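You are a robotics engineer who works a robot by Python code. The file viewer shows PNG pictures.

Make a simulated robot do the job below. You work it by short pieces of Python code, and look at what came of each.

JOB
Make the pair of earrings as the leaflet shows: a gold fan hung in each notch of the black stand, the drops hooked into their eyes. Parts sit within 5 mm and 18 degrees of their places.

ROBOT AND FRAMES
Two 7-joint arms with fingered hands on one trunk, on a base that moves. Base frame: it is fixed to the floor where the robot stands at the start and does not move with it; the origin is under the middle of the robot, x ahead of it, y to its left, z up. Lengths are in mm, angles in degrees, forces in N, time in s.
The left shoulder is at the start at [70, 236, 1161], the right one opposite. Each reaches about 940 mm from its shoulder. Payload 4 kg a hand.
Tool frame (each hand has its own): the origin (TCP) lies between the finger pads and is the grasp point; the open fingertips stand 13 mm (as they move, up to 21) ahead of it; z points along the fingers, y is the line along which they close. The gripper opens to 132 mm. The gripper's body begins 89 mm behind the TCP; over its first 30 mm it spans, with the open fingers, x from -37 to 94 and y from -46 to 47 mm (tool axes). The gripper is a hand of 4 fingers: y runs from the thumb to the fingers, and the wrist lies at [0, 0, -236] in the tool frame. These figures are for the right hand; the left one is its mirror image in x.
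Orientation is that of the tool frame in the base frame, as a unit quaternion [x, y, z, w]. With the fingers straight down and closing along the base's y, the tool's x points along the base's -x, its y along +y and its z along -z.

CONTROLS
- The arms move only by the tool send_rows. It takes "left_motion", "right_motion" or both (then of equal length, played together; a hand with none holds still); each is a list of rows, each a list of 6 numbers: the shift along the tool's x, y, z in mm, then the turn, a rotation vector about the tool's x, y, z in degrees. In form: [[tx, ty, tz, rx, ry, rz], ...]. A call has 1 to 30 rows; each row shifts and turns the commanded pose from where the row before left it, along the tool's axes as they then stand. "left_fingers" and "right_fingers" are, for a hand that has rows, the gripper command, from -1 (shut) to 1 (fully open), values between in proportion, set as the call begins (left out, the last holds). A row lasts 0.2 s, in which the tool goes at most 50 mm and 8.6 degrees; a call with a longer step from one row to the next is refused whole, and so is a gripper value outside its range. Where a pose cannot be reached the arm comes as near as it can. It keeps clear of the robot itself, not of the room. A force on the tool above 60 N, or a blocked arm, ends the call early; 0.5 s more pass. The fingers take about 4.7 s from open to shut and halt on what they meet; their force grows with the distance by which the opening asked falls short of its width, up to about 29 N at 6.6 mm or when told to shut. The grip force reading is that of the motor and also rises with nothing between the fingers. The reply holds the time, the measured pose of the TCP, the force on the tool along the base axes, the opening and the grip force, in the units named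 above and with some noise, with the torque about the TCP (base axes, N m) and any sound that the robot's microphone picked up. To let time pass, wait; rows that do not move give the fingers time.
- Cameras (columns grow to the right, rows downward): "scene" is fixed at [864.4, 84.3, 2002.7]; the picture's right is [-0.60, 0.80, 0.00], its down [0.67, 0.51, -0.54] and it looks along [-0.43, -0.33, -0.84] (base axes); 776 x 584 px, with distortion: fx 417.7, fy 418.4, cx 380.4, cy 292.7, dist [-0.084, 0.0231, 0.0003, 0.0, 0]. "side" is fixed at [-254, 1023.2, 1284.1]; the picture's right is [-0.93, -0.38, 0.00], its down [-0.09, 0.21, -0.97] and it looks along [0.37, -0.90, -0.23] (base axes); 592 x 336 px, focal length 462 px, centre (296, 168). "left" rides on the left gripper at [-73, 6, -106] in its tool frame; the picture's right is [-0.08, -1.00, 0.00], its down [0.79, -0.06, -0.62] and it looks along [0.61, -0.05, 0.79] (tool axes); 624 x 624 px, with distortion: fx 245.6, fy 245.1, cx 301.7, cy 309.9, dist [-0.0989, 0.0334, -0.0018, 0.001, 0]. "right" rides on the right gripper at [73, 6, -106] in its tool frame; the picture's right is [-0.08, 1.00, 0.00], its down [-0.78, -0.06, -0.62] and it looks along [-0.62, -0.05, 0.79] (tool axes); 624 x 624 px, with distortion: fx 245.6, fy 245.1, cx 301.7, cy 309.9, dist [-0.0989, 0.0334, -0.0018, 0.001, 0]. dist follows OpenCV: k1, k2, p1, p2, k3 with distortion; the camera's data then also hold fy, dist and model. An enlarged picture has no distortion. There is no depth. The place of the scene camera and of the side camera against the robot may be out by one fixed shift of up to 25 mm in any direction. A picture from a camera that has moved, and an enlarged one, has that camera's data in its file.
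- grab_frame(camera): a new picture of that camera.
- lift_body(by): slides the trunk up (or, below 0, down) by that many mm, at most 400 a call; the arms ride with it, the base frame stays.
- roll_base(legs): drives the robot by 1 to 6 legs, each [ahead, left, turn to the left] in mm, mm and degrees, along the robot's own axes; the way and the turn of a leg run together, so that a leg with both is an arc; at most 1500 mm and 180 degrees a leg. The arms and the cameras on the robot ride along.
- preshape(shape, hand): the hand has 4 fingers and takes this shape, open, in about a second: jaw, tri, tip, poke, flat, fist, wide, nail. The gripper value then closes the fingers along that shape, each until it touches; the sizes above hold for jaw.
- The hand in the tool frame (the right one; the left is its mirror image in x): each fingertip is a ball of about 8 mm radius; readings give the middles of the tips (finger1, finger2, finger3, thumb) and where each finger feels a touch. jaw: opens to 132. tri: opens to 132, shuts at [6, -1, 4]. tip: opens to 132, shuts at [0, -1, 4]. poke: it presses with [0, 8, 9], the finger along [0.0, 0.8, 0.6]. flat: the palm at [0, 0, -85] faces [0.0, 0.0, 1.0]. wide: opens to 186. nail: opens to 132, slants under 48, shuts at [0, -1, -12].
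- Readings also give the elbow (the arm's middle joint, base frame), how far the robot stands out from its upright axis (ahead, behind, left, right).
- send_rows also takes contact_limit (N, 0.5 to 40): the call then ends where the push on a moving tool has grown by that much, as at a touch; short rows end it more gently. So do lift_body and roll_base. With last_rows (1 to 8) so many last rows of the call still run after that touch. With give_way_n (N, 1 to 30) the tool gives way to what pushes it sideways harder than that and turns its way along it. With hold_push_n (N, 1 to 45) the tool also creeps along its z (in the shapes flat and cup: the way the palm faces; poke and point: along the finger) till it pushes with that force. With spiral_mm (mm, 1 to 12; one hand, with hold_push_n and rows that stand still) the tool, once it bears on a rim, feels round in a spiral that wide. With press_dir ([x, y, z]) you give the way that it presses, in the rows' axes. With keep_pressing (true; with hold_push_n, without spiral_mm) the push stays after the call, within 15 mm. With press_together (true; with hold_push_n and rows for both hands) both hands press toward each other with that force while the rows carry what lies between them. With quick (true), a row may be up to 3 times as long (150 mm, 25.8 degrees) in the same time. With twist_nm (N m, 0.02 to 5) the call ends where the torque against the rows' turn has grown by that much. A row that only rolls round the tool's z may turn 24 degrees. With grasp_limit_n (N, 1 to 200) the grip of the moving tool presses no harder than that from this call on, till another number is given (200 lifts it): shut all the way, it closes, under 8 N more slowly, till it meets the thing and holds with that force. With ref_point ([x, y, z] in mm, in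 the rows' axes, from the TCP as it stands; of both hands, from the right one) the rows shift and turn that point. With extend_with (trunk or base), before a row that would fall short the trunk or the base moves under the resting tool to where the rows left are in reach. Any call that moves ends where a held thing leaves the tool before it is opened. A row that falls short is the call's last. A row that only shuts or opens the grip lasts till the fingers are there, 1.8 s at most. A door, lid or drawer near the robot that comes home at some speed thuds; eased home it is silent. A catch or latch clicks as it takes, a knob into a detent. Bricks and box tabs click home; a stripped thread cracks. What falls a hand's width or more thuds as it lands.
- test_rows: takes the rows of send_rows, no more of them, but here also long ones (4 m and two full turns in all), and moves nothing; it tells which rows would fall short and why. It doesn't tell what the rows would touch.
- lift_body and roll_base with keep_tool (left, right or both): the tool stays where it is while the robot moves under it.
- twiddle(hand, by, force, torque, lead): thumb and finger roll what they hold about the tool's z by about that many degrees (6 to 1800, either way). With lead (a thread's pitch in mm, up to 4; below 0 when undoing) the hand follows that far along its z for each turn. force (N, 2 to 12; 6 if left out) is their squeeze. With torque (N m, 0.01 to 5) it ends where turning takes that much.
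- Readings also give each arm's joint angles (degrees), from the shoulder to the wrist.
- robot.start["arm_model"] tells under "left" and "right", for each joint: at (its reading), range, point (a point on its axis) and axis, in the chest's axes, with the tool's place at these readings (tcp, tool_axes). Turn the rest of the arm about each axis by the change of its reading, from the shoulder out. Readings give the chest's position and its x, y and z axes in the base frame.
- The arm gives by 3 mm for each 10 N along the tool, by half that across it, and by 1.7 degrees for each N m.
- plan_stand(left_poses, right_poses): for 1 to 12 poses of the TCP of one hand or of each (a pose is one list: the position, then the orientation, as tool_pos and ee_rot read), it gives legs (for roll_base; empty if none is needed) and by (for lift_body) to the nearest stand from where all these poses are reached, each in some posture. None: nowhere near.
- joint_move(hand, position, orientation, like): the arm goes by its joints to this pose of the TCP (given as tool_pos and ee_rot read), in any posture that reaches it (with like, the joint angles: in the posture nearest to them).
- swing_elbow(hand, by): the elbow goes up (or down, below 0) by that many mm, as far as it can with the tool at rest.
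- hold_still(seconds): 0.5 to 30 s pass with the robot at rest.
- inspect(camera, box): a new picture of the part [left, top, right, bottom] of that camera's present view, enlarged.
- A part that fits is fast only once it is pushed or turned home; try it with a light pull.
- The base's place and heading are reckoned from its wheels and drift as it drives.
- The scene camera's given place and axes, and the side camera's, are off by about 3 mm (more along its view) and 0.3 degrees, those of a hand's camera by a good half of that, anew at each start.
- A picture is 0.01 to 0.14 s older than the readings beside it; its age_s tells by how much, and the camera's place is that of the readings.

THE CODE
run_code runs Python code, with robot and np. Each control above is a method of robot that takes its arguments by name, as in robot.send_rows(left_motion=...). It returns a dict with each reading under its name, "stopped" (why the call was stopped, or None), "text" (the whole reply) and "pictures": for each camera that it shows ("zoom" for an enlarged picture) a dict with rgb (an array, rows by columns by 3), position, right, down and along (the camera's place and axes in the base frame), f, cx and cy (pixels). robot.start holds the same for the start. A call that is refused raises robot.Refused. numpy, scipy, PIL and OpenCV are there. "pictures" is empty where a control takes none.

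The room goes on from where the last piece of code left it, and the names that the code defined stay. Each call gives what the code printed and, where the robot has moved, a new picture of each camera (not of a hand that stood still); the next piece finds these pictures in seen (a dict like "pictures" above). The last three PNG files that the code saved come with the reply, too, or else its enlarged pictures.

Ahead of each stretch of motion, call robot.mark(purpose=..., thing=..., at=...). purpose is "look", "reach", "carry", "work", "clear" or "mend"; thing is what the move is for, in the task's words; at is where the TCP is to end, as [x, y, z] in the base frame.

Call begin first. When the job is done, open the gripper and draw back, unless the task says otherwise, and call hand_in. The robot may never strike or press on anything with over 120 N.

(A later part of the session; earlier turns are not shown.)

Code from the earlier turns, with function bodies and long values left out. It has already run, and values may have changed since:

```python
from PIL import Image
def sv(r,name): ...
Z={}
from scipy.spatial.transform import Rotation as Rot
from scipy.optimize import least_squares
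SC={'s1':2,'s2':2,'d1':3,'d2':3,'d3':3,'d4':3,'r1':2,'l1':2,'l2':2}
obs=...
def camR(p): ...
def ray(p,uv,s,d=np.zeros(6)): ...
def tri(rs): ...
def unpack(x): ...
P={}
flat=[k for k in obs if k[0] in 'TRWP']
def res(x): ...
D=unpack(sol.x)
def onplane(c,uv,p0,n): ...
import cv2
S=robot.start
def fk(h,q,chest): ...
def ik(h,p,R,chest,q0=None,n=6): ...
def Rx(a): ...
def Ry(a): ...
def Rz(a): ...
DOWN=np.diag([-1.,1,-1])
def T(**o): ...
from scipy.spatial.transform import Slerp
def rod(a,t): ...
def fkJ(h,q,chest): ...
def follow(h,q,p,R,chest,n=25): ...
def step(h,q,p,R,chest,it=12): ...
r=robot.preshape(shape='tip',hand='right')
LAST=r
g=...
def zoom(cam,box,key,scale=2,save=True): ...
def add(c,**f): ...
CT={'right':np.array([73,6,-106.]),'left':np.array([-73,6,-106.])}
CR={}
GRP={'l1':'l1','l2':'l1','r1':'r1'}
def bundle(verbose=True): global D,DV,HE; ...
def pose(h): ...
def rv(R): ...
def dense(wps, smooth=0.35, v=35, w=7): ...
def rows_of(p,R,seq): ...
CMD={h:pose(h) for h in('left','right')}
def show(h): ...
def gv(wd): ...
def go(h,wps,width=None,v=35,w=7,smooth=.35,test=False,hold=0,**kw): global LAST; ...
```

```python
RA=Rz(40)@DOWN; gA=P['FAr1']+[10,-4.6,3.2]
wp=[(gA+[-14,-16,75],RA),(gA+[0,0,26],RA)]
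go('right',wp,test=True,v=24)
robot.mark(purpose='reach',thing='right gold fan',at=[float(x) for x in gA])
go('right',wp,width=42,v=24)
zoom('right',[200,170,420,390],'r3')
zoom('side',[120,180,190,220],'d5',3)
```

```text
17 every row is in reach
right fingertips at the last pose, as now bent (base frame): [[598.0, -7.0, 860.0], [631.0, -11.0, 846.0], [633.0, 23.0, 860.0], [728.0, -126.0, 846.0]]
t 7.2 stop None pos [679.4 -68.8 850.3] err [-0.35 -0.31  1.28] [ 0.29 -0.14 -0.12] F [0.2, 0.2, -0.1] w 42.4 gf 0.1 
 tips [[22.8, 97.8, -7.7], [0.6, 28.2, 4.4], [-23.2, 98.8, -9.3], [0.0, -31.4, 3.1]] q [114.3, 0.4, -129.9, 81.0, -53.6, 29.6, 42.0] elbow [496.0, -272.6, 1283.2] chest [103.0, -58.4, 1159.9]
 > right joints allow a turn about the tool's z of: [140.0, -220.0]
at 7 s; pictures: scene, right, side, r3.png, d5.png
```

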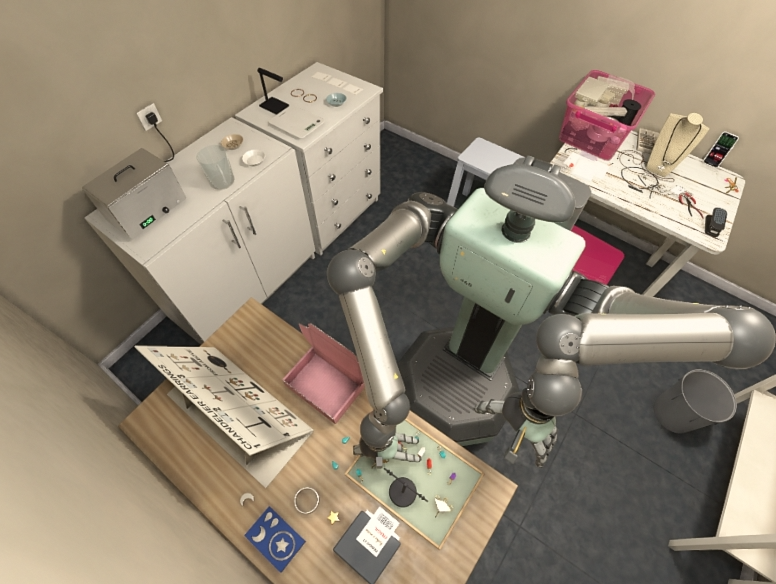

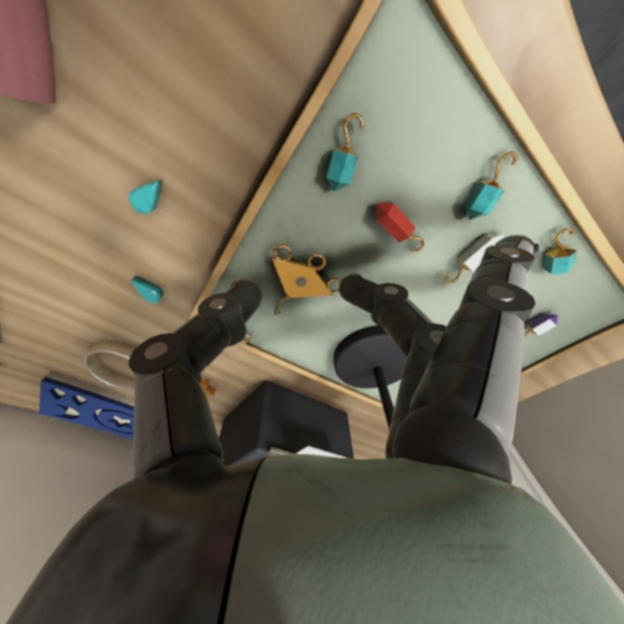

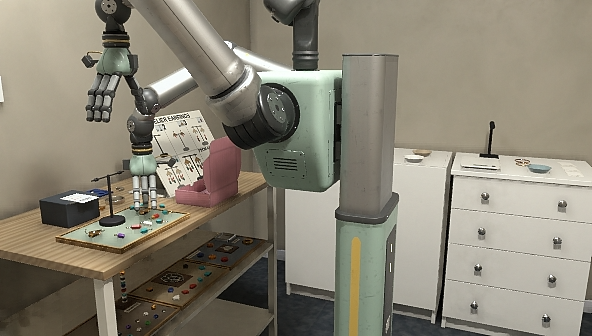

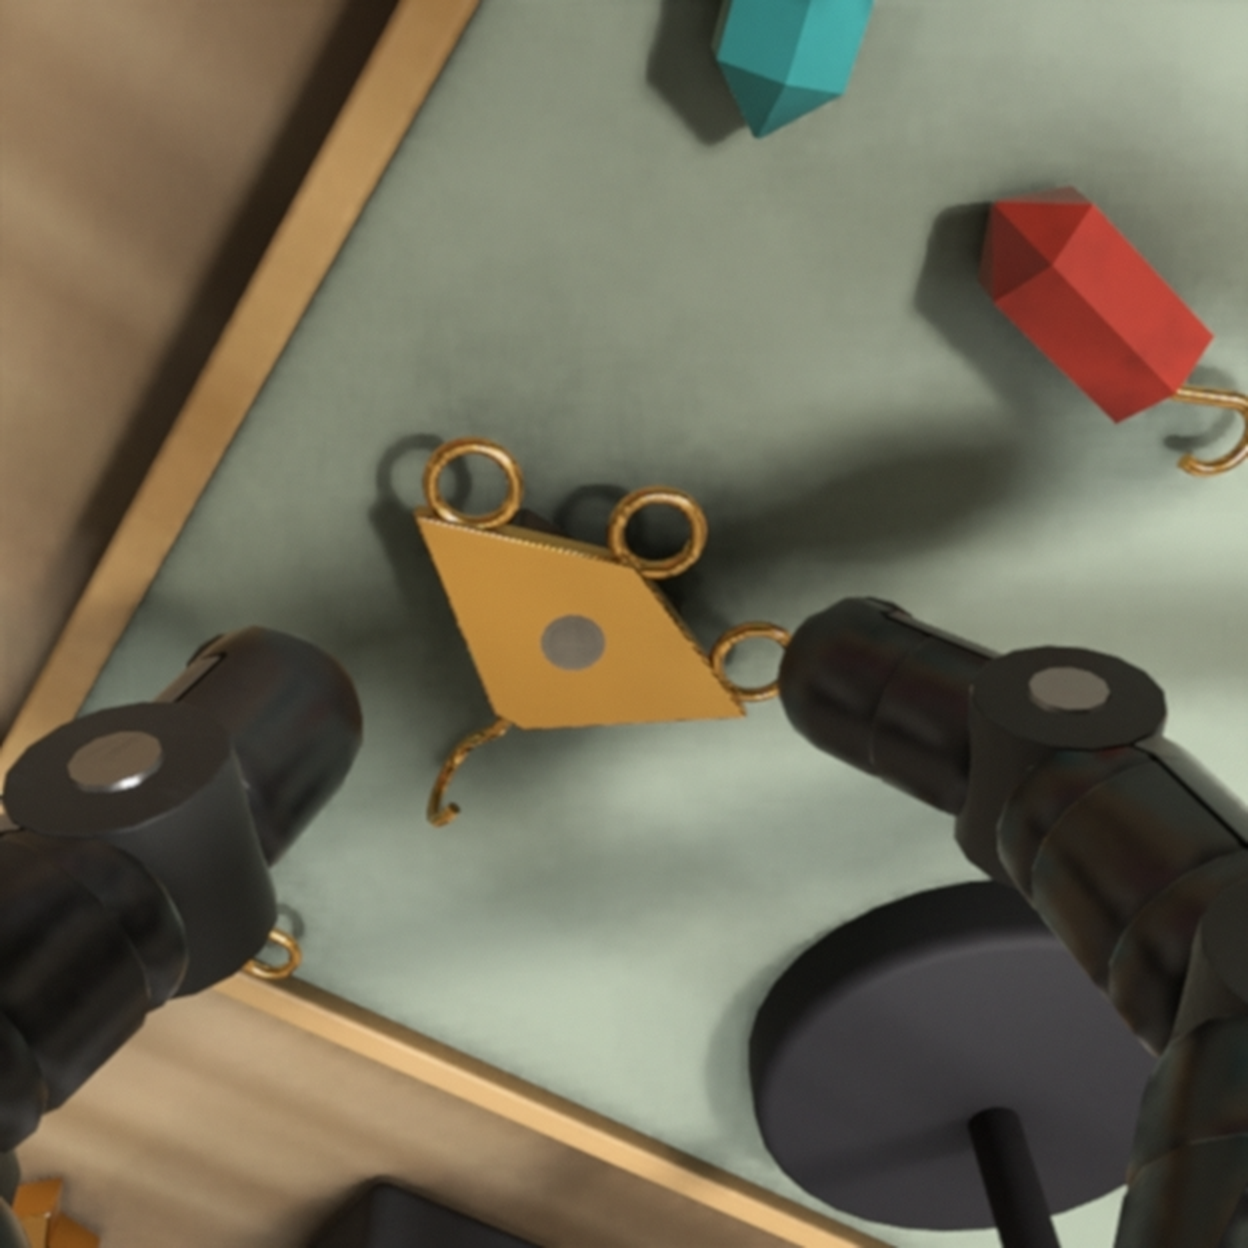

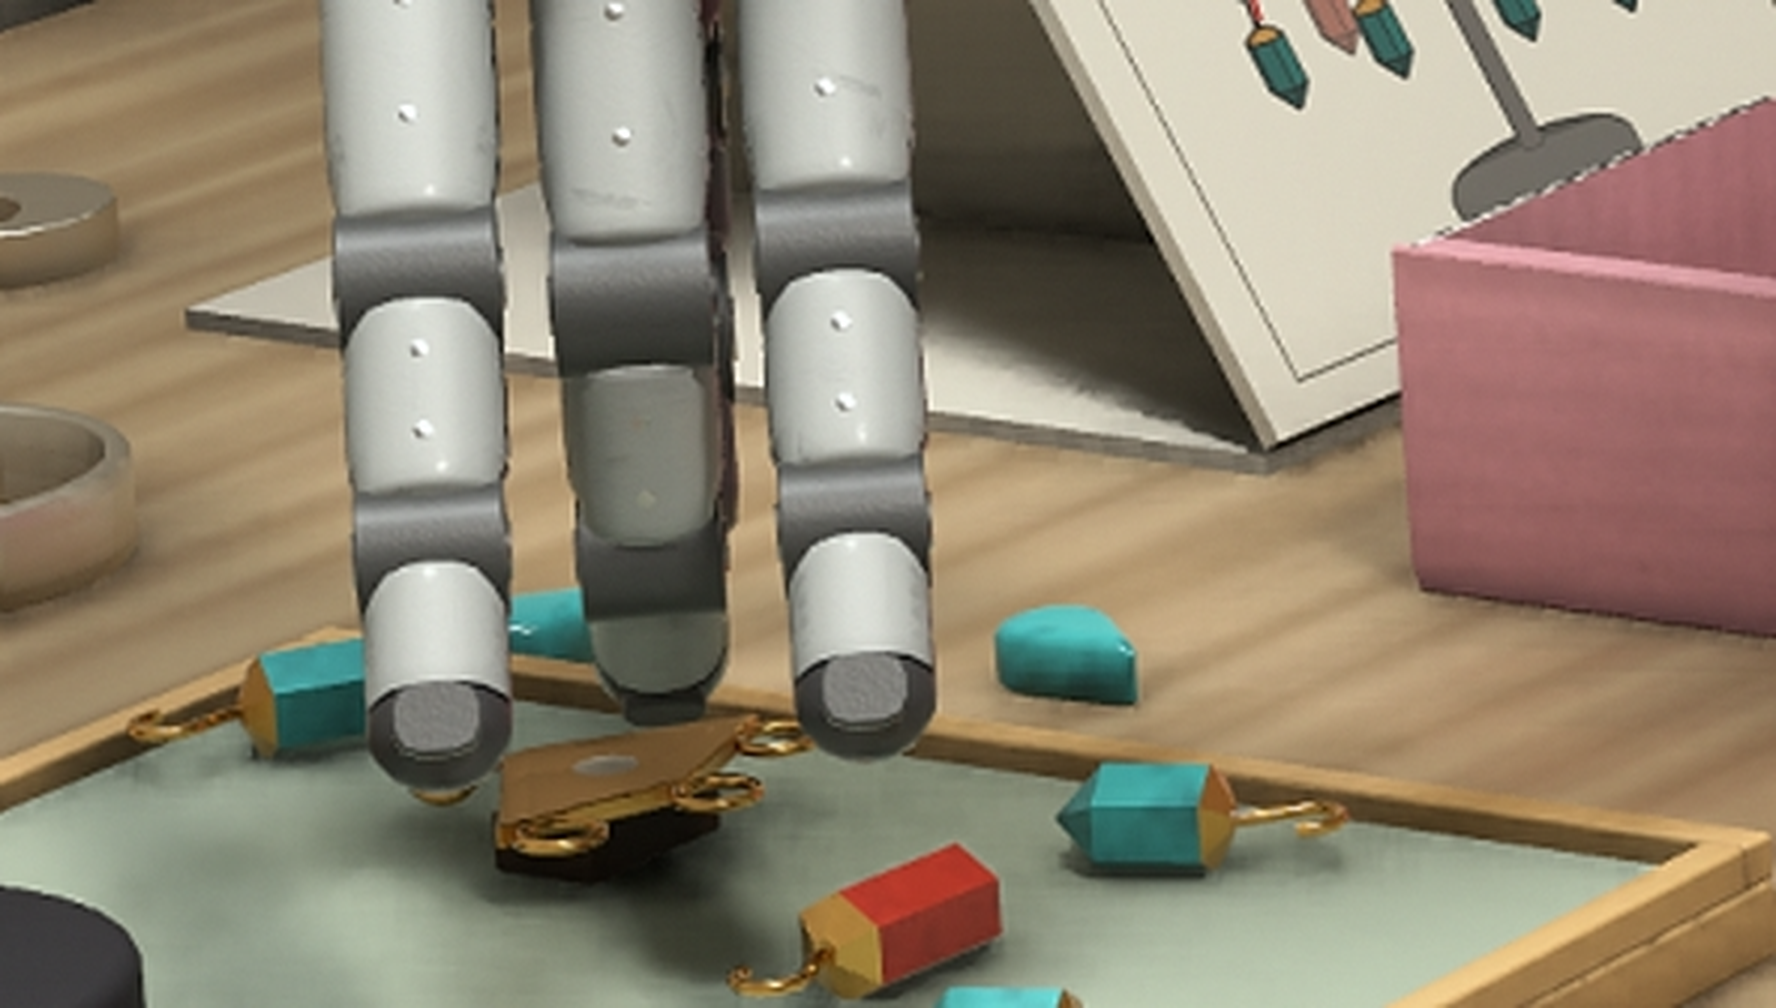

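```python
add('r3',T1tip=(759,136),R1tip=(1003,209),R1end=(1184,462),FAdot=(573,642),FAr0=(474,483),FAr1=(658,532),FAr2=(755,661))
bundle(False)
def corr(c):
    if c in DV: return DV[c]
    p=Z[c]; cam=p['cam']
    if 'd' in p: return p['d']
    if cam=='scene': return D['s']
    if cam=='side': return D['d']
    Rt=camR(p)@CR[cam].T; return np.r_[Rt@HE[cam][:3],Rt@HE[cam][3:]]
def campose(c):
    d=corr(c); return Z[c]['position']+d[:3],Rot.from_rotvec(np.radians(d[3:])).as_matrix()@camR(Z[c])
def toolpose(c):
    h=Z[c]['cam']; o,R=campose(c); Rt=R@(Rot.from_rotvec(np.radians(HE[h][3:])).as_matrix()@CR[h]).T
    return o-Rt@(CT[h]+HE[h][:3]),Rt
def proj(c,X):
    o,R=campose(c); q=(np.atleast_2d(X)-o)@R; p=Z[c]; s=SC[c]
    return (np.c_[p['cx']+p['f']*q[:,0]/q[:,2],p['cy']+p['f']*q[:,1]/q[:,2]]+.5)*s-.5
def cray(c,uv): return ray(Z[c],uv,SC[c],corr(c))
def onplane(c,uv,p0,n):
    o,w=cray(c,uv); n=np.array(n,float); return o+w*((np.array(p0)-o)@n)/(w@n)
def T(**o):
    X,e=tri([cray(c,uv) for c,uv in o.items()]); return X,np.linalg.norm(e,axis=1)
def sph(c,X,r,n=40):
    o,_=campose(c); w=X-o; w/=np.linalg.norm(w); a=np.cross(w,[.3,.2,1]); a/=np.linalg.norm(a); b=np.cross(w,a); t=np.linspace(0,2*np.pi,n)
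    return X+r*(np.outer(np.cos(t),a)+np.outer(np.sin(t),b))
def over(c,curves=(),balls=(),dots=()):
    im=Image.fromarray(Z[c]['rgb']); s=SC[c]; a=np.array(im.resize((int(im.width*s),int(im.height*s)),Image.LANCZOS))
    for cu in list(curves)+[sph(c,X,r) for X,r in balls]: cv2.polylines(a,[(proj(c,cu)*16).astype(np.int32)],False,(0,255,255),1,cv2.LINE_AA,4)
    for X in dots: cv2.circle(a,tuple(int(v) for v in proj(c,X)[0].round()),3,(255,0,255),-1)
    Image.fromarray(a).save(c+'.png')
def look(cam,X,size,key,scale=None,save=True):
    p=list(robot.grab_frame(camera=cam)['pictures'].values())[0]; p=dict(p); p['cam']=cam; Z['_']=p; o,R=campose('_'); q=(np.array(X)-o)@R; xy=q[:2]/q[2]; r2=xy@xy
    k={'scene':(-.084,.0231),'side':(0,0)}.get(cam,(-.0989,.0334)); uv=xy*(1+k[0]*r2+k[1]*r2*r2)*p['f']+[p['cx'],p['cy']]
    H,W=p['rgb'].shape[:2]; hh=size/2*p['f']/q[2]; hw=hh*W/H
    box=[max(0,uv[0]-hw),max(0,uv[1]-hh),min(W,uv[0]+hw),min(H,uv[1]+hh)]
    return zoom(cam,box,key,scale or {'scene':1.5,'side':2}.get(cam,1.5),save)
tp,tR=toolpose('r3'); print(tp,rv(tR@RA.T),pose('right')[0],P['FAr0'],P['FAr1'],P['FAr2'])
for uv in [(1069,690),(115,762)]: print('DIP',tR.T@(onplane('r3',uv,tp+tR[:,0]*10.5,tR[:,0])-tp))
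tips=[tp+tR@np.array(t) for t in [[23,98.3,-9],[0,28.8,4.6],[-23,98.3,-9],[0,-31,3.7]]]; B=list(zip(tips,[8.2,8.2,8.2,9.3]))
look('scene',[650,-30,860],170,'s3',2)
for c in('r3','d5','s3'): over(c,balls=B)
```

```text
116.7309615976448 [ -2.08  -6.64 -12.92   0.04  -0.26  -0.13] [ -5.32  -5.54 -13.21  -0.23   0.11   0.07] {'left': array([ 0.97,  0.1 ,  0.38, -0.01, -0.04,  0.15]), 'right': array([-0.17,  0.57, -0.88,  0.03,  0.22, -0.11])} [ 1.66 -0.26 -0.05]
{'l1': array([ 0.22,  0.16,  0.24, -0.01, -0.01, -0.01]), 'l3': array([-0.35, -0.15, -0.29,  0.01,  0.01, -0.01]), 'r1': array([-0.08, -0.19, -0.27,  0.01,  0.01,  0.01]), 'r2': array([ 0.24,  0.4 ,  0.43, -0.01,  0.01, -0.04]), 'r3': array([-0.02, -0.18, -0.04, -0.01, -0.01,  0.04])}
[678.86 -69.09 849.82] [ 0.26 -0.07 -0.1 ] [679.4 -68.8 850.3] [676.35 -83.58 820.31] [669.18 -63.45 820.07] [676.1  -43.26 819.74]
DIP [ 10.5   41.73 -16.3 ]
DIP [ 10.5  -36.64 -18.03]
at 7 s; pictures: r3.png, d5.png, s3.png
```

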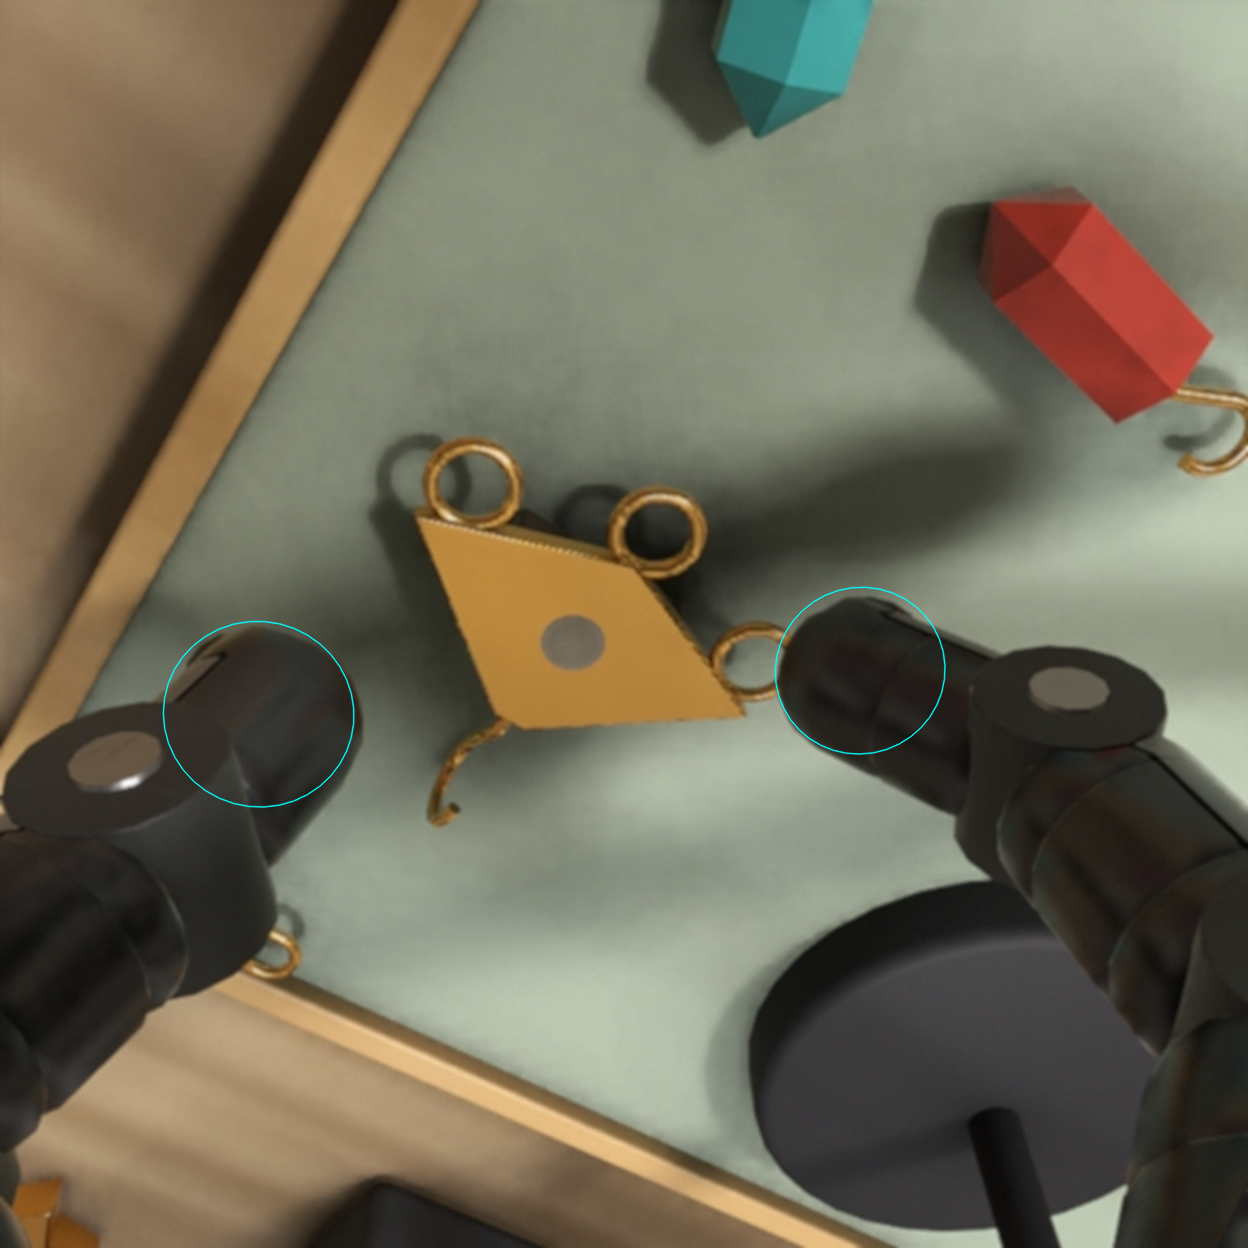

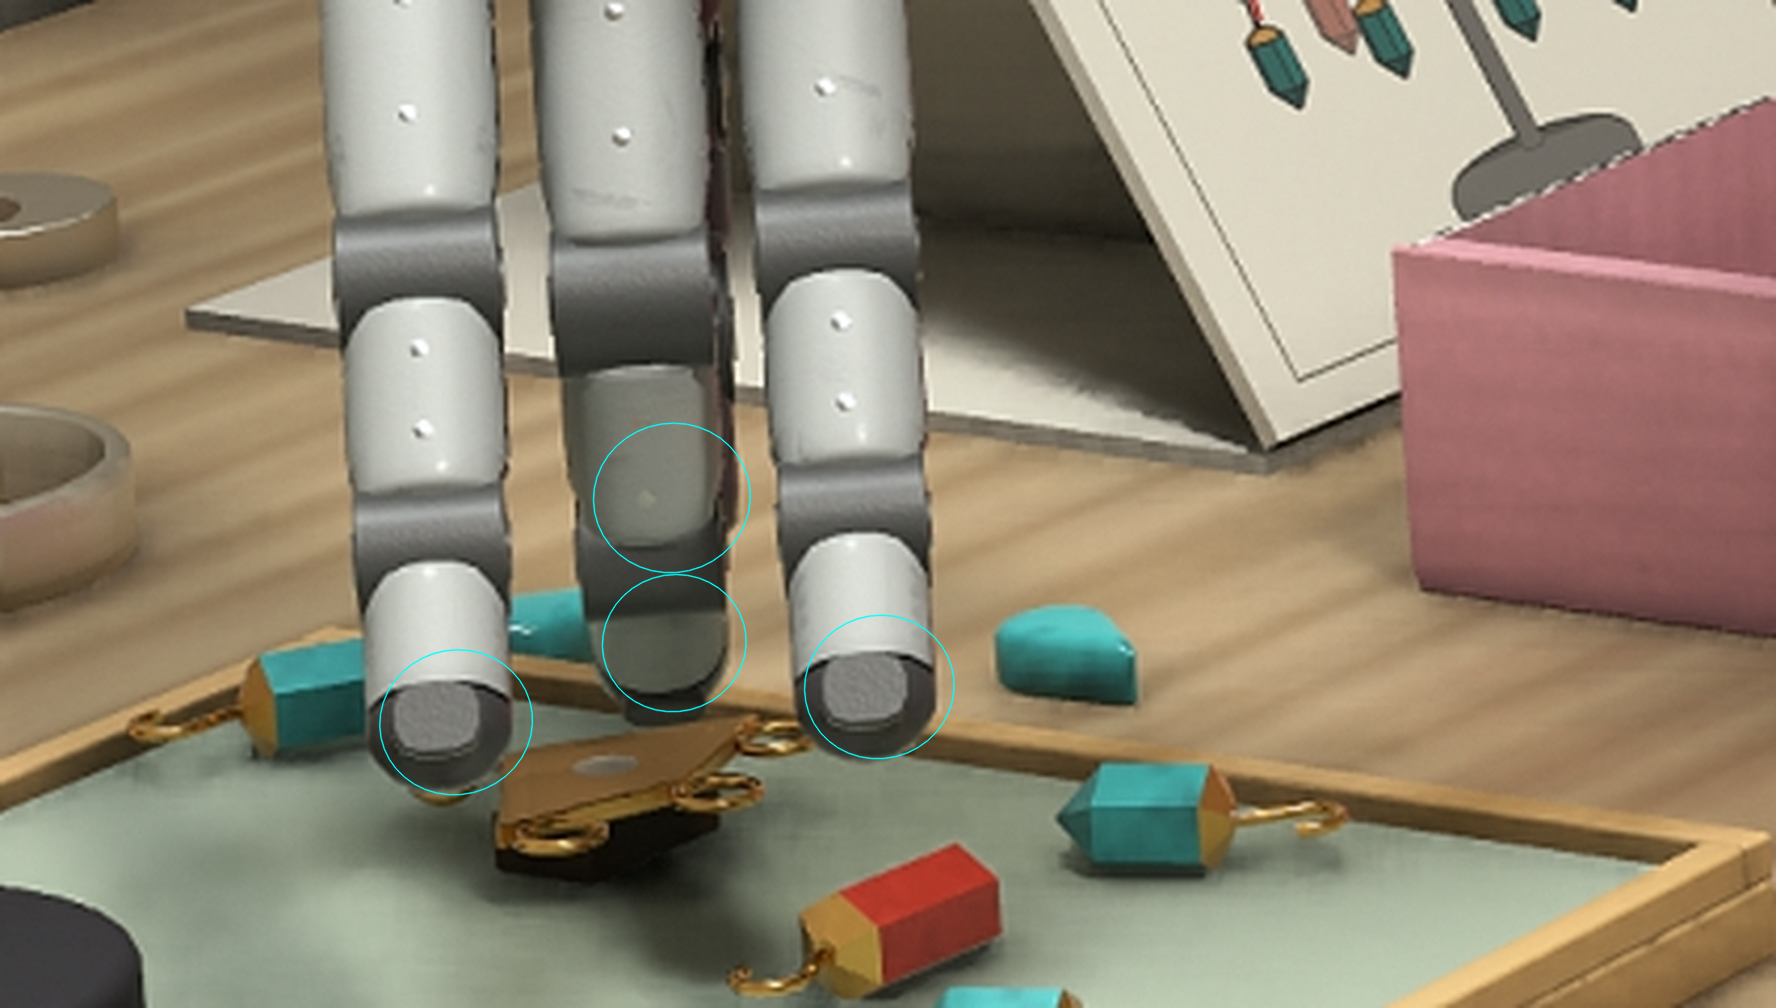

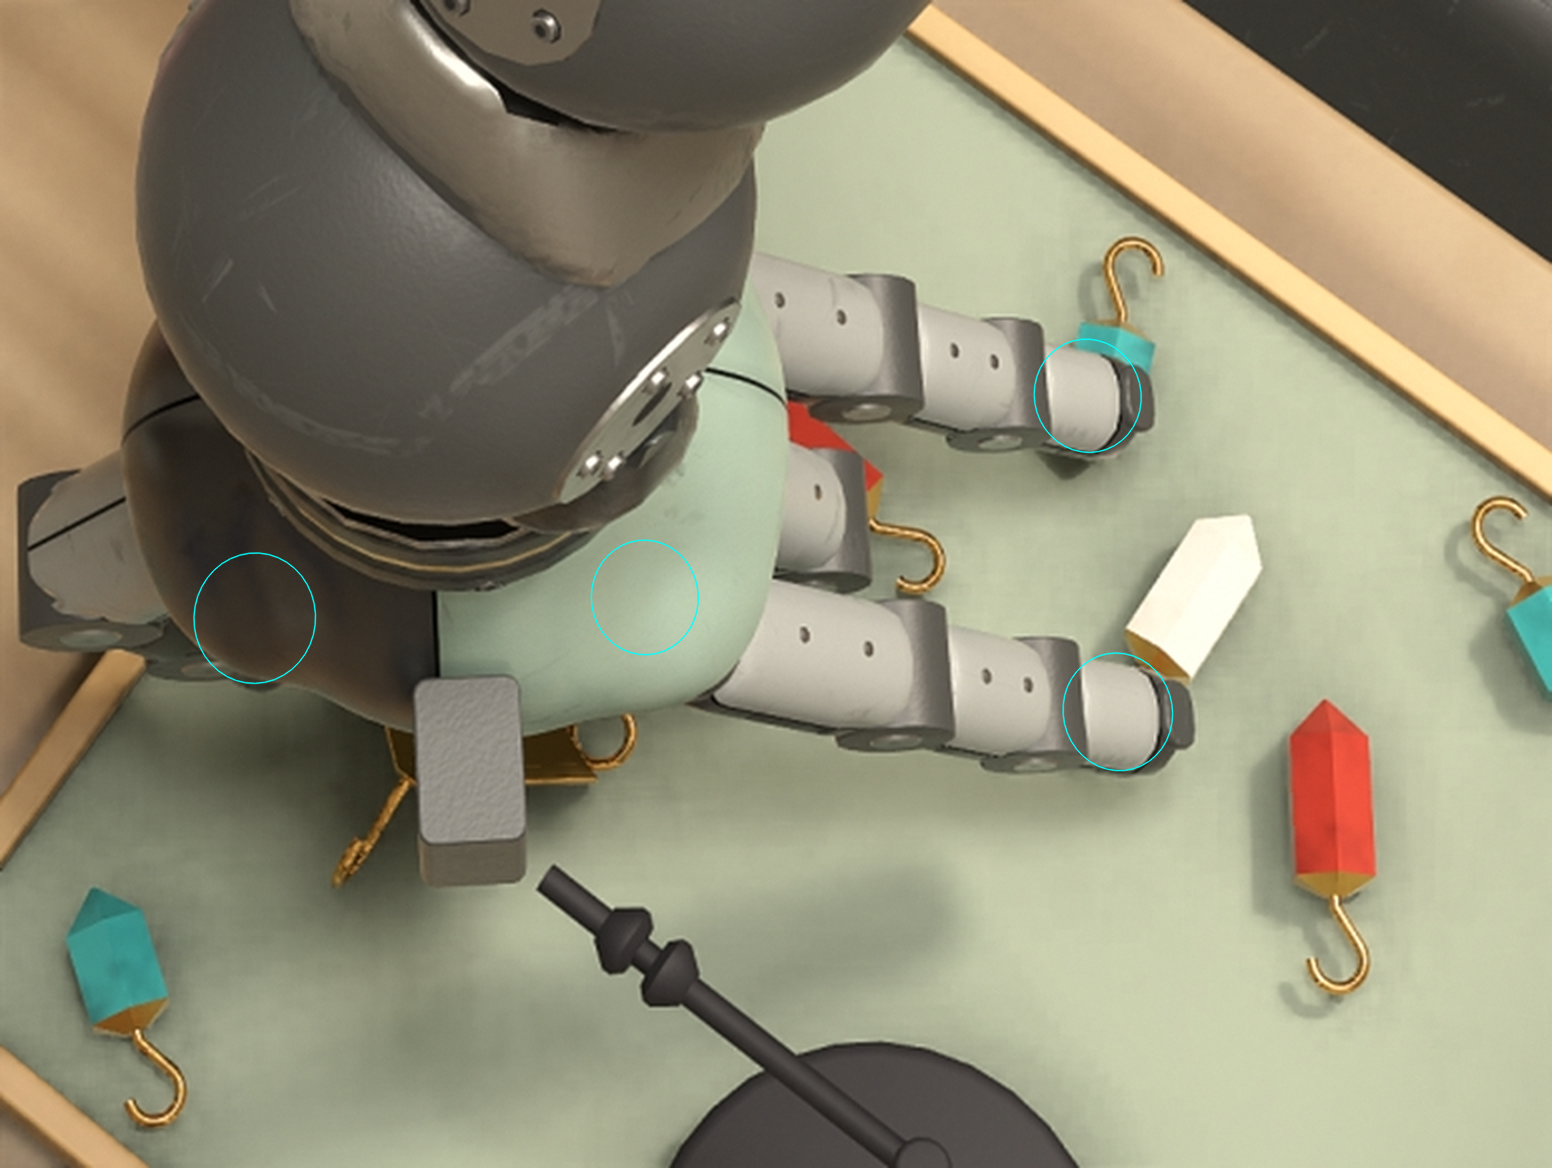

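```python
for k,uv in dict(T1tip=(1057,820),FAdot=(604,765),FAr1=(718,791),FAr2=(557,837),T1root=(1232,819)).items(): print(k,proj('d5',P[k])-uv)
for k,uv in dict(R2tip=(1325,700),T4tip=(94,887),Wtip=(1249,516),endA=(548,877)).items(): print(k,proj('s3',P[k])-uv)
for a,b in(((440,718),(1124,716)),((866,689),(1092,399))):
    X,e=T(d5=a,s3=b); print(tR.T@(X-tp),e)
look('side',[690,-50,950],130,'d6',3)
over('d6',dots=[P['endA'],P['post'],P['endB']]+[tp+tR@np.array([x,0,z]) for x in(-50,0) for z in(-100,-130)])
```

```text
T1tip [[ 2.07 -1.71]]
FAdot [[4.07 0.6 ]]
FAr1 [[2.63 3.13]]
FAr2 [[5.96 1.65]]
T1root [[ 4.21 -0.48]]
R2tip [[0.96 1.01]]
T4tip [[-1.35  2.4 ]]
Wtip [[-1.13  0.65]]
endA [[-2.19 -2.69]]
[-24.26  99.1   -9.9 ] [0.38 0.38]
[21.97 98.91 -9.09] [0.41 0.41]
at 7 s; pictures: d6.png
```

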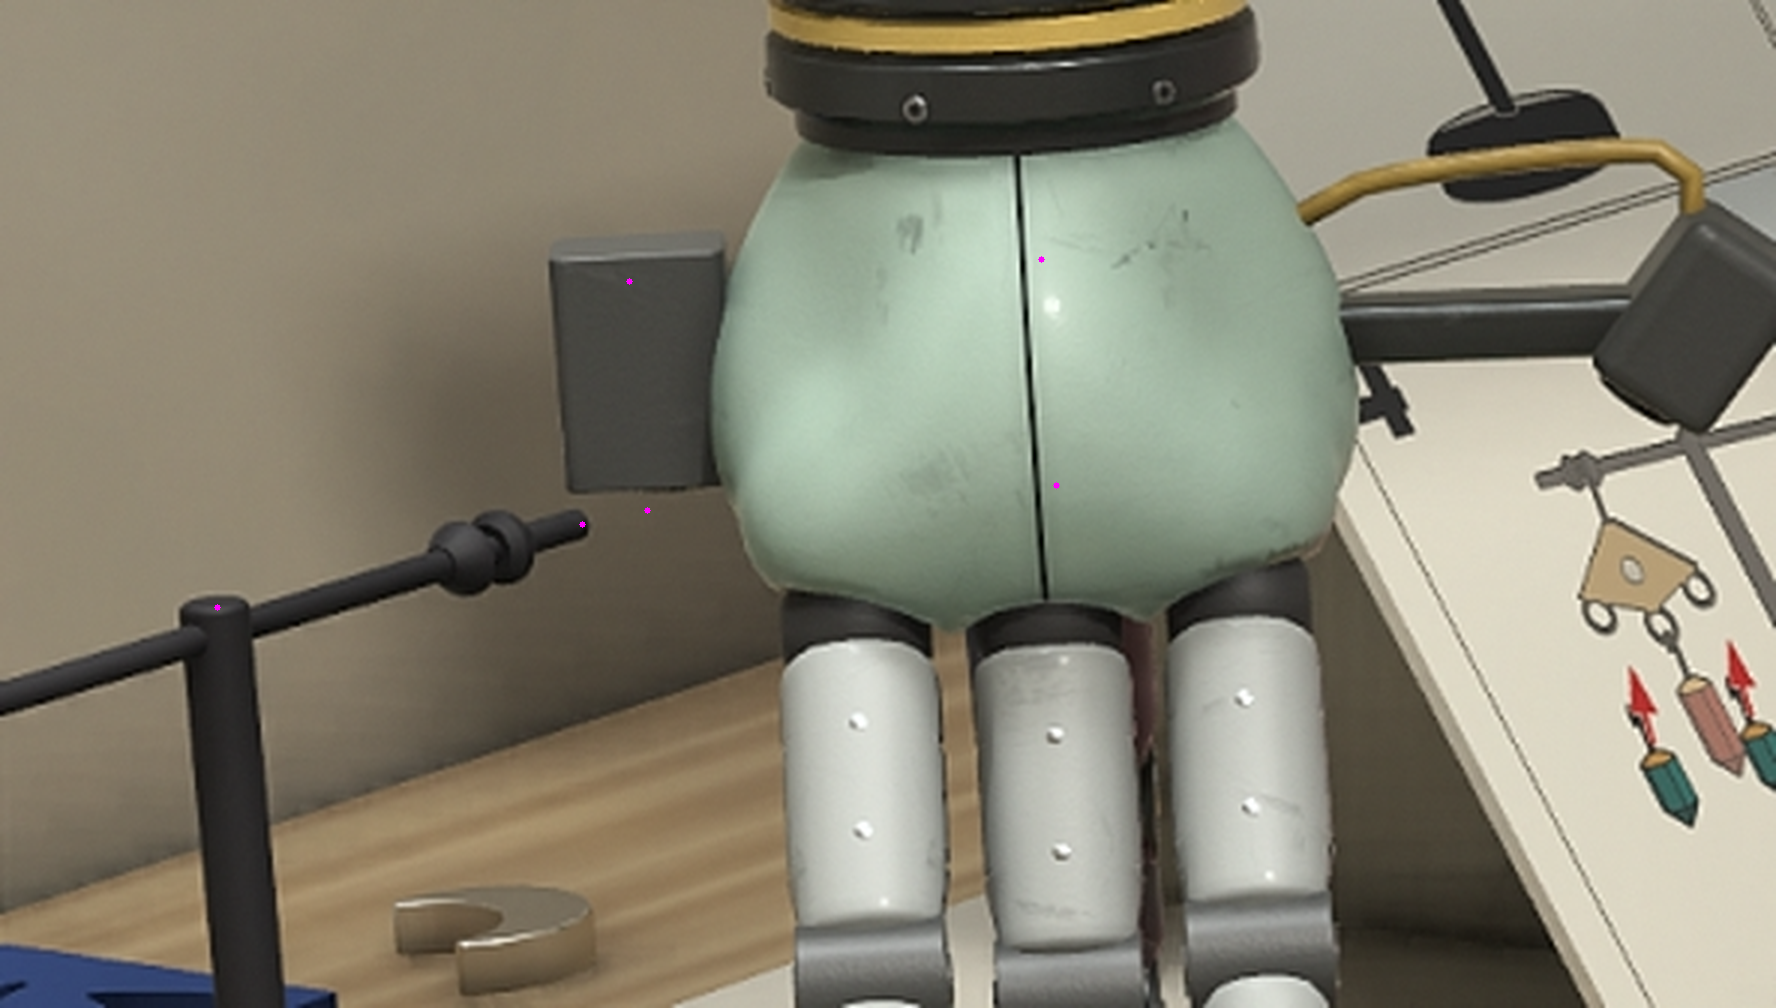

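```python
OFF={'right':(tp-CMD['right'][0],tR@CMD['right'][1].T),'left':(np.zeros(3),np.eye(3))}
def aim(h,p,R): return np.array(p)-OFF[h][0],OFF[h][1].T@R
GT={'right':np.array([-1.,.5,4.0]),'left':np.array([0,0,4.0])}
def pnp(c,pts,sp=1.0,sr=.1):
    # small correction of one hand-camera picture from known points {name or xyz: uv}
    Z[c].pop('d',None); d0=corr(c).copy(); X=np.array([P[k] for k in pts]); U=np.array(list(pts.values()),float)
    def f(x):
        Z[c]['d']=d0+x; return np.r_[((proj(c,X)-U)/(0.2*Z[c]['f']*SC[c]/np.linalg.norm(X-Z[c]['position'],axis=1))[:,None]).ravel(),x[:3]/sp,x[3:]/sr]
    s=least_squares(f,np.zeros(6)); f(s.x); print('pnp',s.x,'res mm',np.abs(s.fun[:-6]).max()*.2)
    h=Z[c]['cam']; a,b=toolpose(c); OFF[h]=(a-CMD[h][0],b@CMD[h][1].T); print('tool',a,'off',OFF[h][0],rv(OFF[h][1])); return a,b
RG=RA@Ry(-6)@Rx(-1.7); print(RG[:,2],RG[:,1])
G=P['FAr1']+[10,-4.6,0]
go('right',[aim('right',G+[0,0,20]-RG@GT['right'],RG),aim('right',G-RG@GT['right'],RG)],v=10,w=4,contact_limit=4)
look('right',G,75,'r4',2); a,b=toolpose('r4'); print(a+b@GT['right']-G)
look('side',G,50,'d7',3)
```

```text
[ 0.06  0.09 -0.99] [-0.64  0.76  0.03]
t 9.2 stop stopped in row 5 (right hand): the force on the tool changed by as much as was asked; the commanded pose now lies on the row's line, as far along as the tool got pos [679.7 -67.5 827.4] err [0. 0. 0.] [0. 0. 0.] F [-0.4, 0.7, -0.4] w 42.4 gf 0.1 
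 tips [[24.4, 103.8, -12.1], [0.6, 28.2, 4.4], [-23.1, 96.3, -8.7], [-0.4, -29.7, 3.8]] q [111.8, 5.6, -128.7, 86.5, -48.8, 20.8, 43.0] elbow [501.9, -302.6, 1273.6] chest [103.1, -58.6, 1159.8]
 > right joints allow a turn about the tool's z of: [140.0, -220.0]
 > stopped in row 5 (right hand): the force on the tool changed by as much as was asked; the commanded pose now lies on the row's line, as far along as the tool got
[-0.97  1.19  3.18]
at 9 s; pictures: scene, right, side, r4.png, d7.png
```

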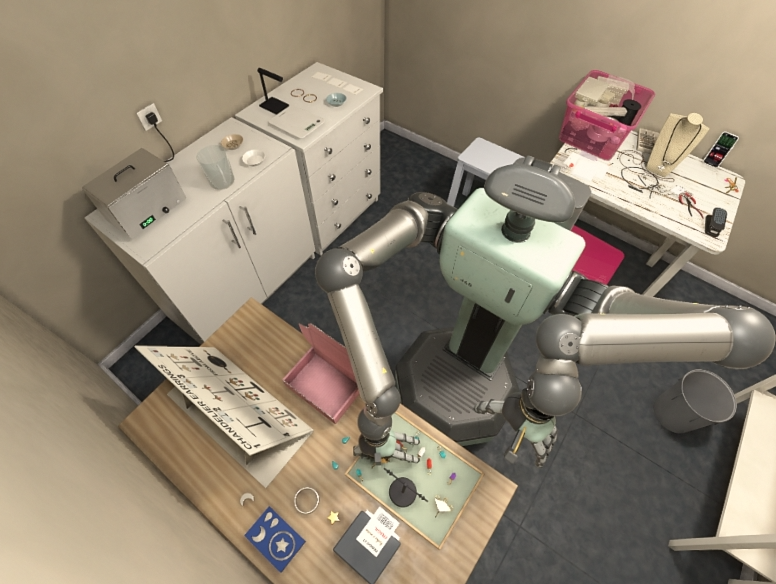

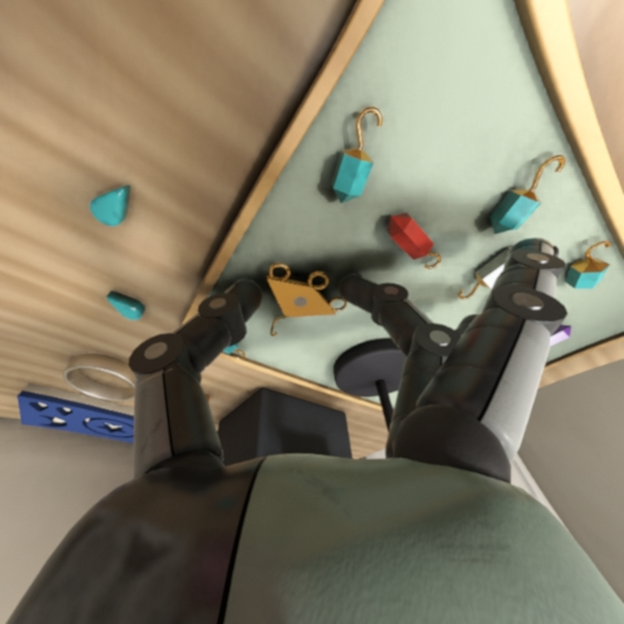

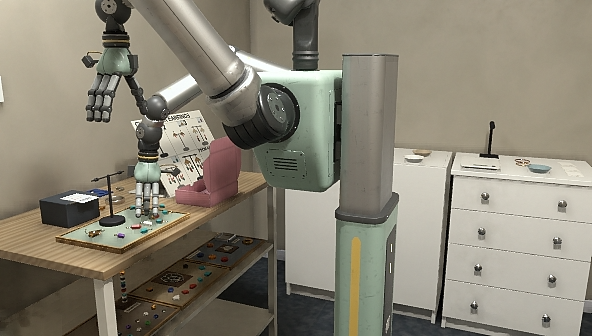

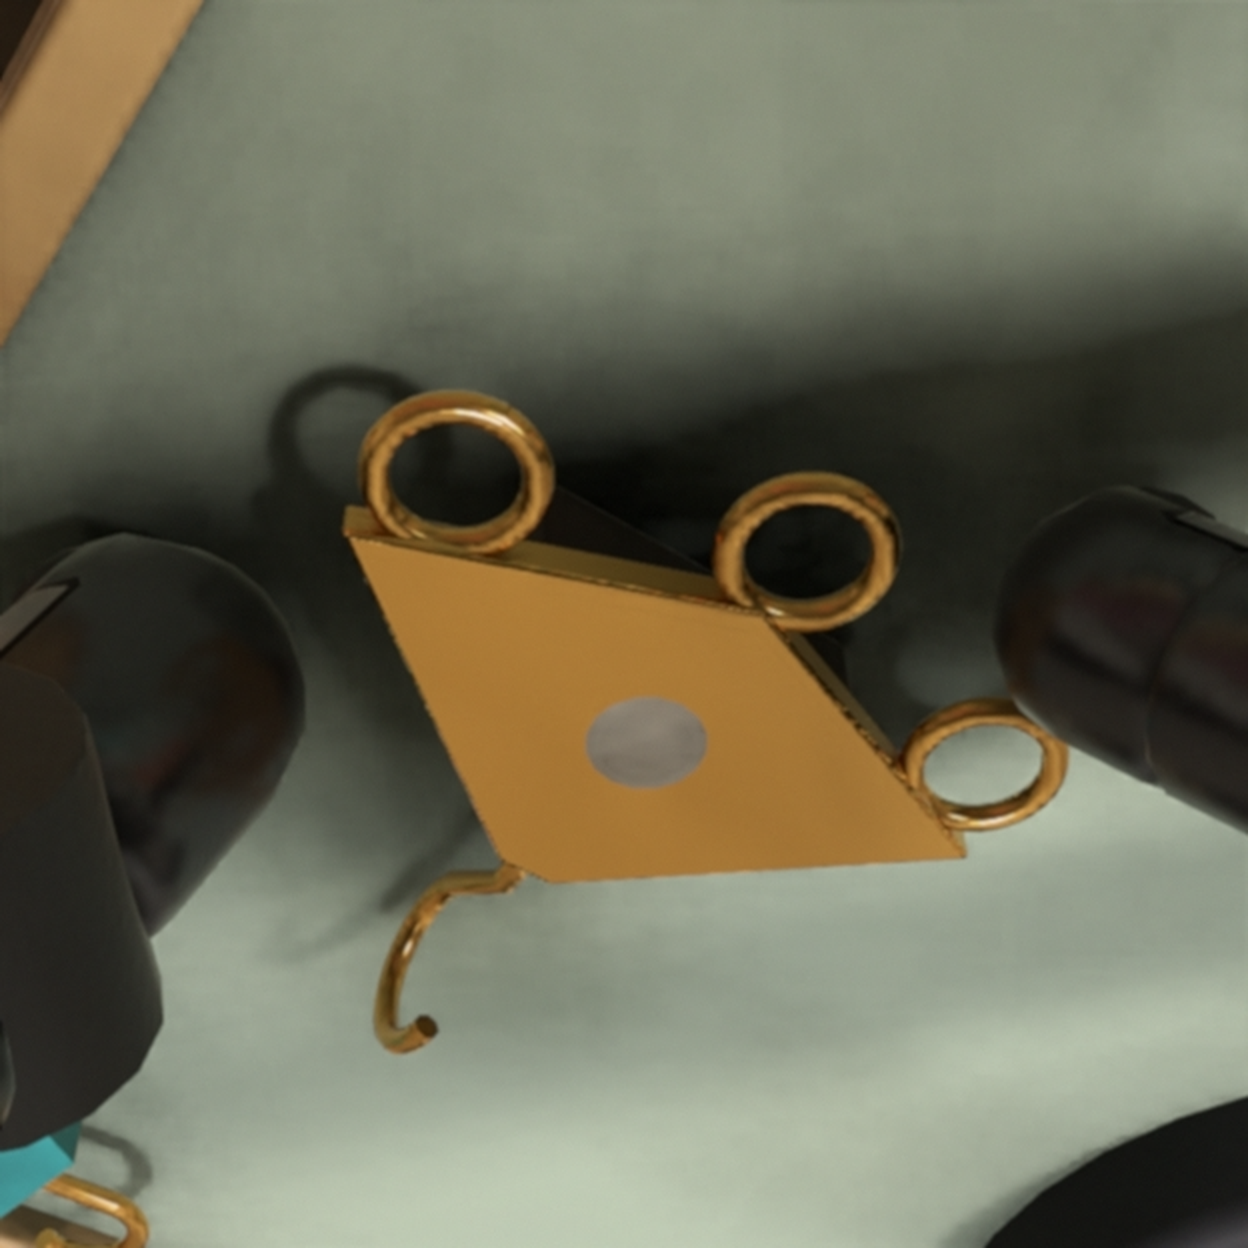

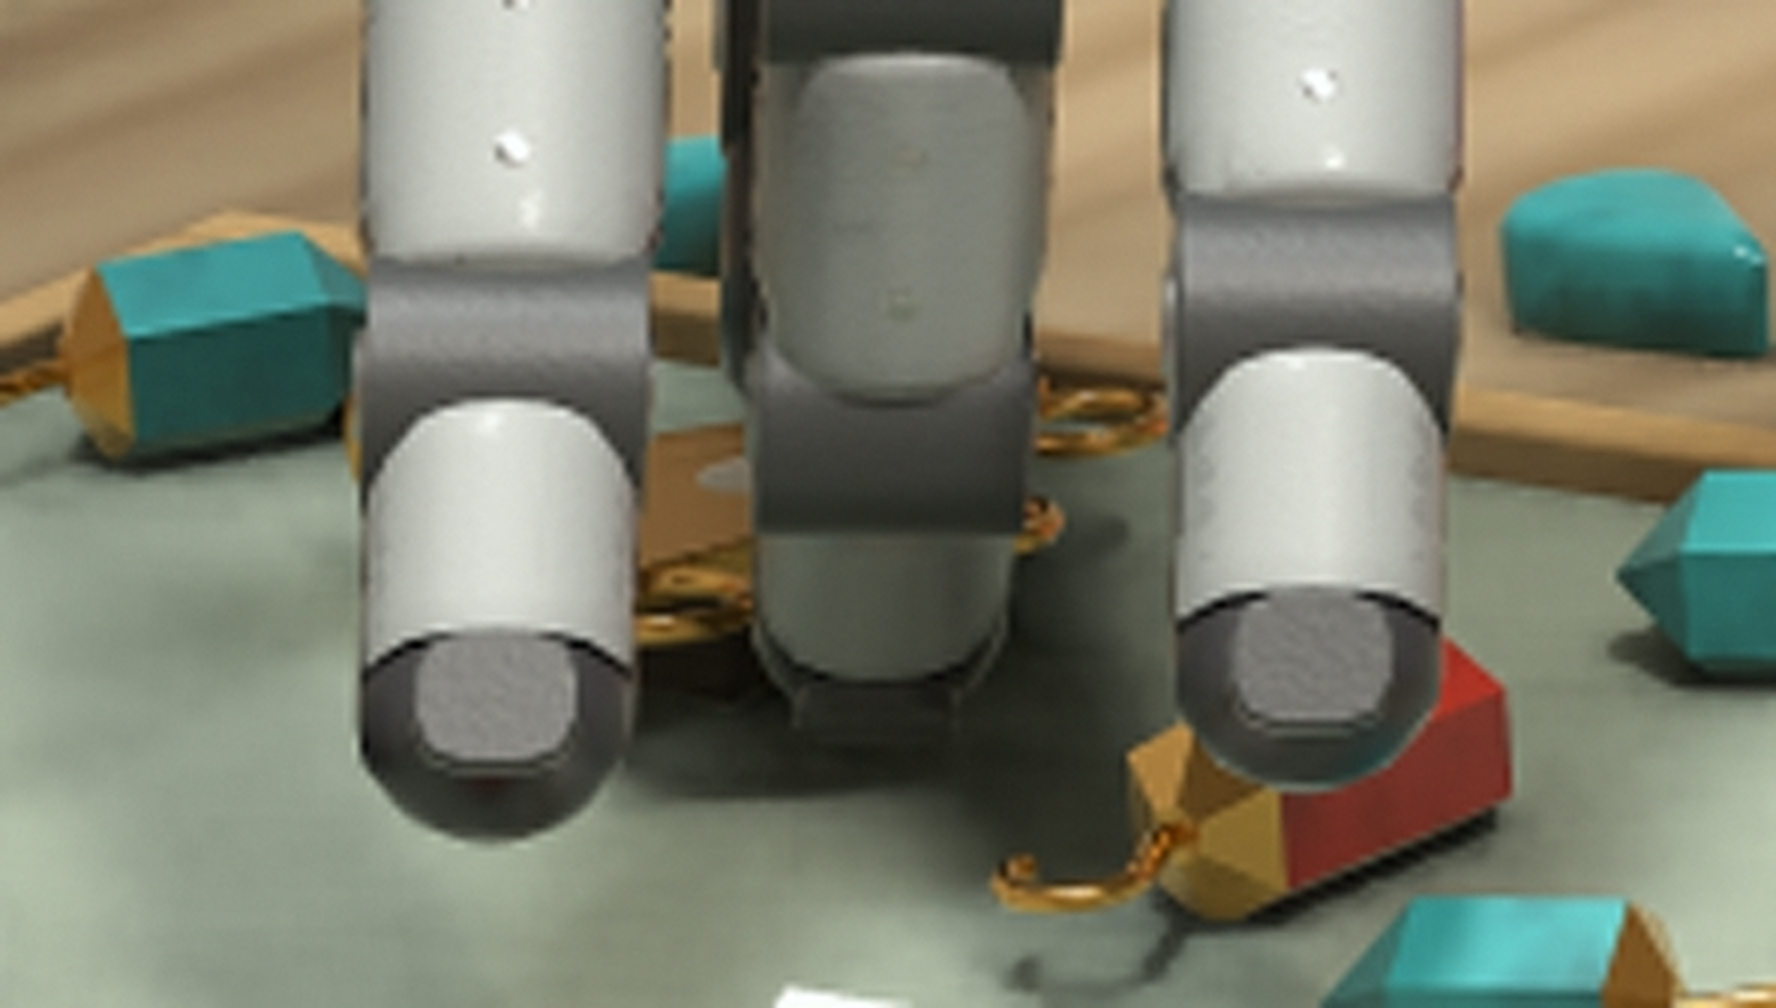

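```python
print(LAST['text'])
a,b=pnp('r4',dict(FAr0=(457,472),FAr1=(807,552),FAr2=(985,765),FAdot=(646,743))); print(a+b@GT['right']-G)
look('scene',[660,-10,880],170,'s4',2); over('s4',dots=[P[k] for k in P])
look('side',[690,-50,950],100,'d8',2); over('d8',dots=[P[k] for k in P])
```

```text
time: 9.2
left_tool_pos: [536.2, 157.0, 1150.9]
left_ee_rot: [0.0, 1.0, 0.001, -0.001]
left_ft_force: [0.0, 0.4, -0.5]
left_torque: [0.0, 0.03, 0.01]
left_grip_width: 131.7
left_gripper_force: 0.1
left_shape: jaw
left_fingertips: [[-23.4, 74.3, 4.8], [0.2, 74.1, 5.5], [23.0, 73.4, 4.2], [-0.2, -75.7, 4.1]]
left_joint angles: [157.0, 34.1, -124.7, 109.6, -83.8, 51.7, -118.8]
left_elbow: [303.5, 348.2, 1434.0]
right_tool_pos: [679.7, -67.5, 827.4]
right_ee_rot: [-0.343, 0.938, 0.031, 0.043]
right_ft_force: [-0.4, 0.7, -0.4]
right_torque: [0.0, -0.02, 0.0]
right_grip_width: 42.4
right_gripper_force: 0.1
right_shape: tip
right_fingertips: [[24.4, 103.8, -12.1], [0.6, 28.2, 4.4], [-23.1, 96.3, -8.7], [-0.4, -29.7, 3.8]]
right_joint angles: [111.8, 5.6, -128.7, 86.5, -48.8, 20.8, 43.0]
right_elbow: [501.9, -302.6, 1273.6]
right joints allow a turn about the tool's z of: [140.0, -220.0]
trunk travel left (down, up): [-640.0, 300.0]
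robot x, y, heading: [100.2, -59.7, 0.1]
stands out: [631.0, 288.0, 489.0, 319.0]
chest position: [103.1, -58.6, 1159.8]
chest axes: [[1.0, 0.0013, -0.0035], [-0.0013, 1.0, -0.0008], [0.0035, 0.0008, 1.0]]
stopped in row 5 (right hand): the force on the tool changed by as much as was asked; the commanded pose now lies on the row's line, as far along as the tool got
pnp [ 1.1  -0.68 -0.46 -0.04 -0.02  0.  ] res mm 0.2373301138141463
tool [678.67 -68.98 826.63] off [-1.03 -1.48 -0.77] [-0.15 -0.05  0.17]
[0.16 0.43 2.7 ]
at 9 s; pictures: s4.png, d8.png
```

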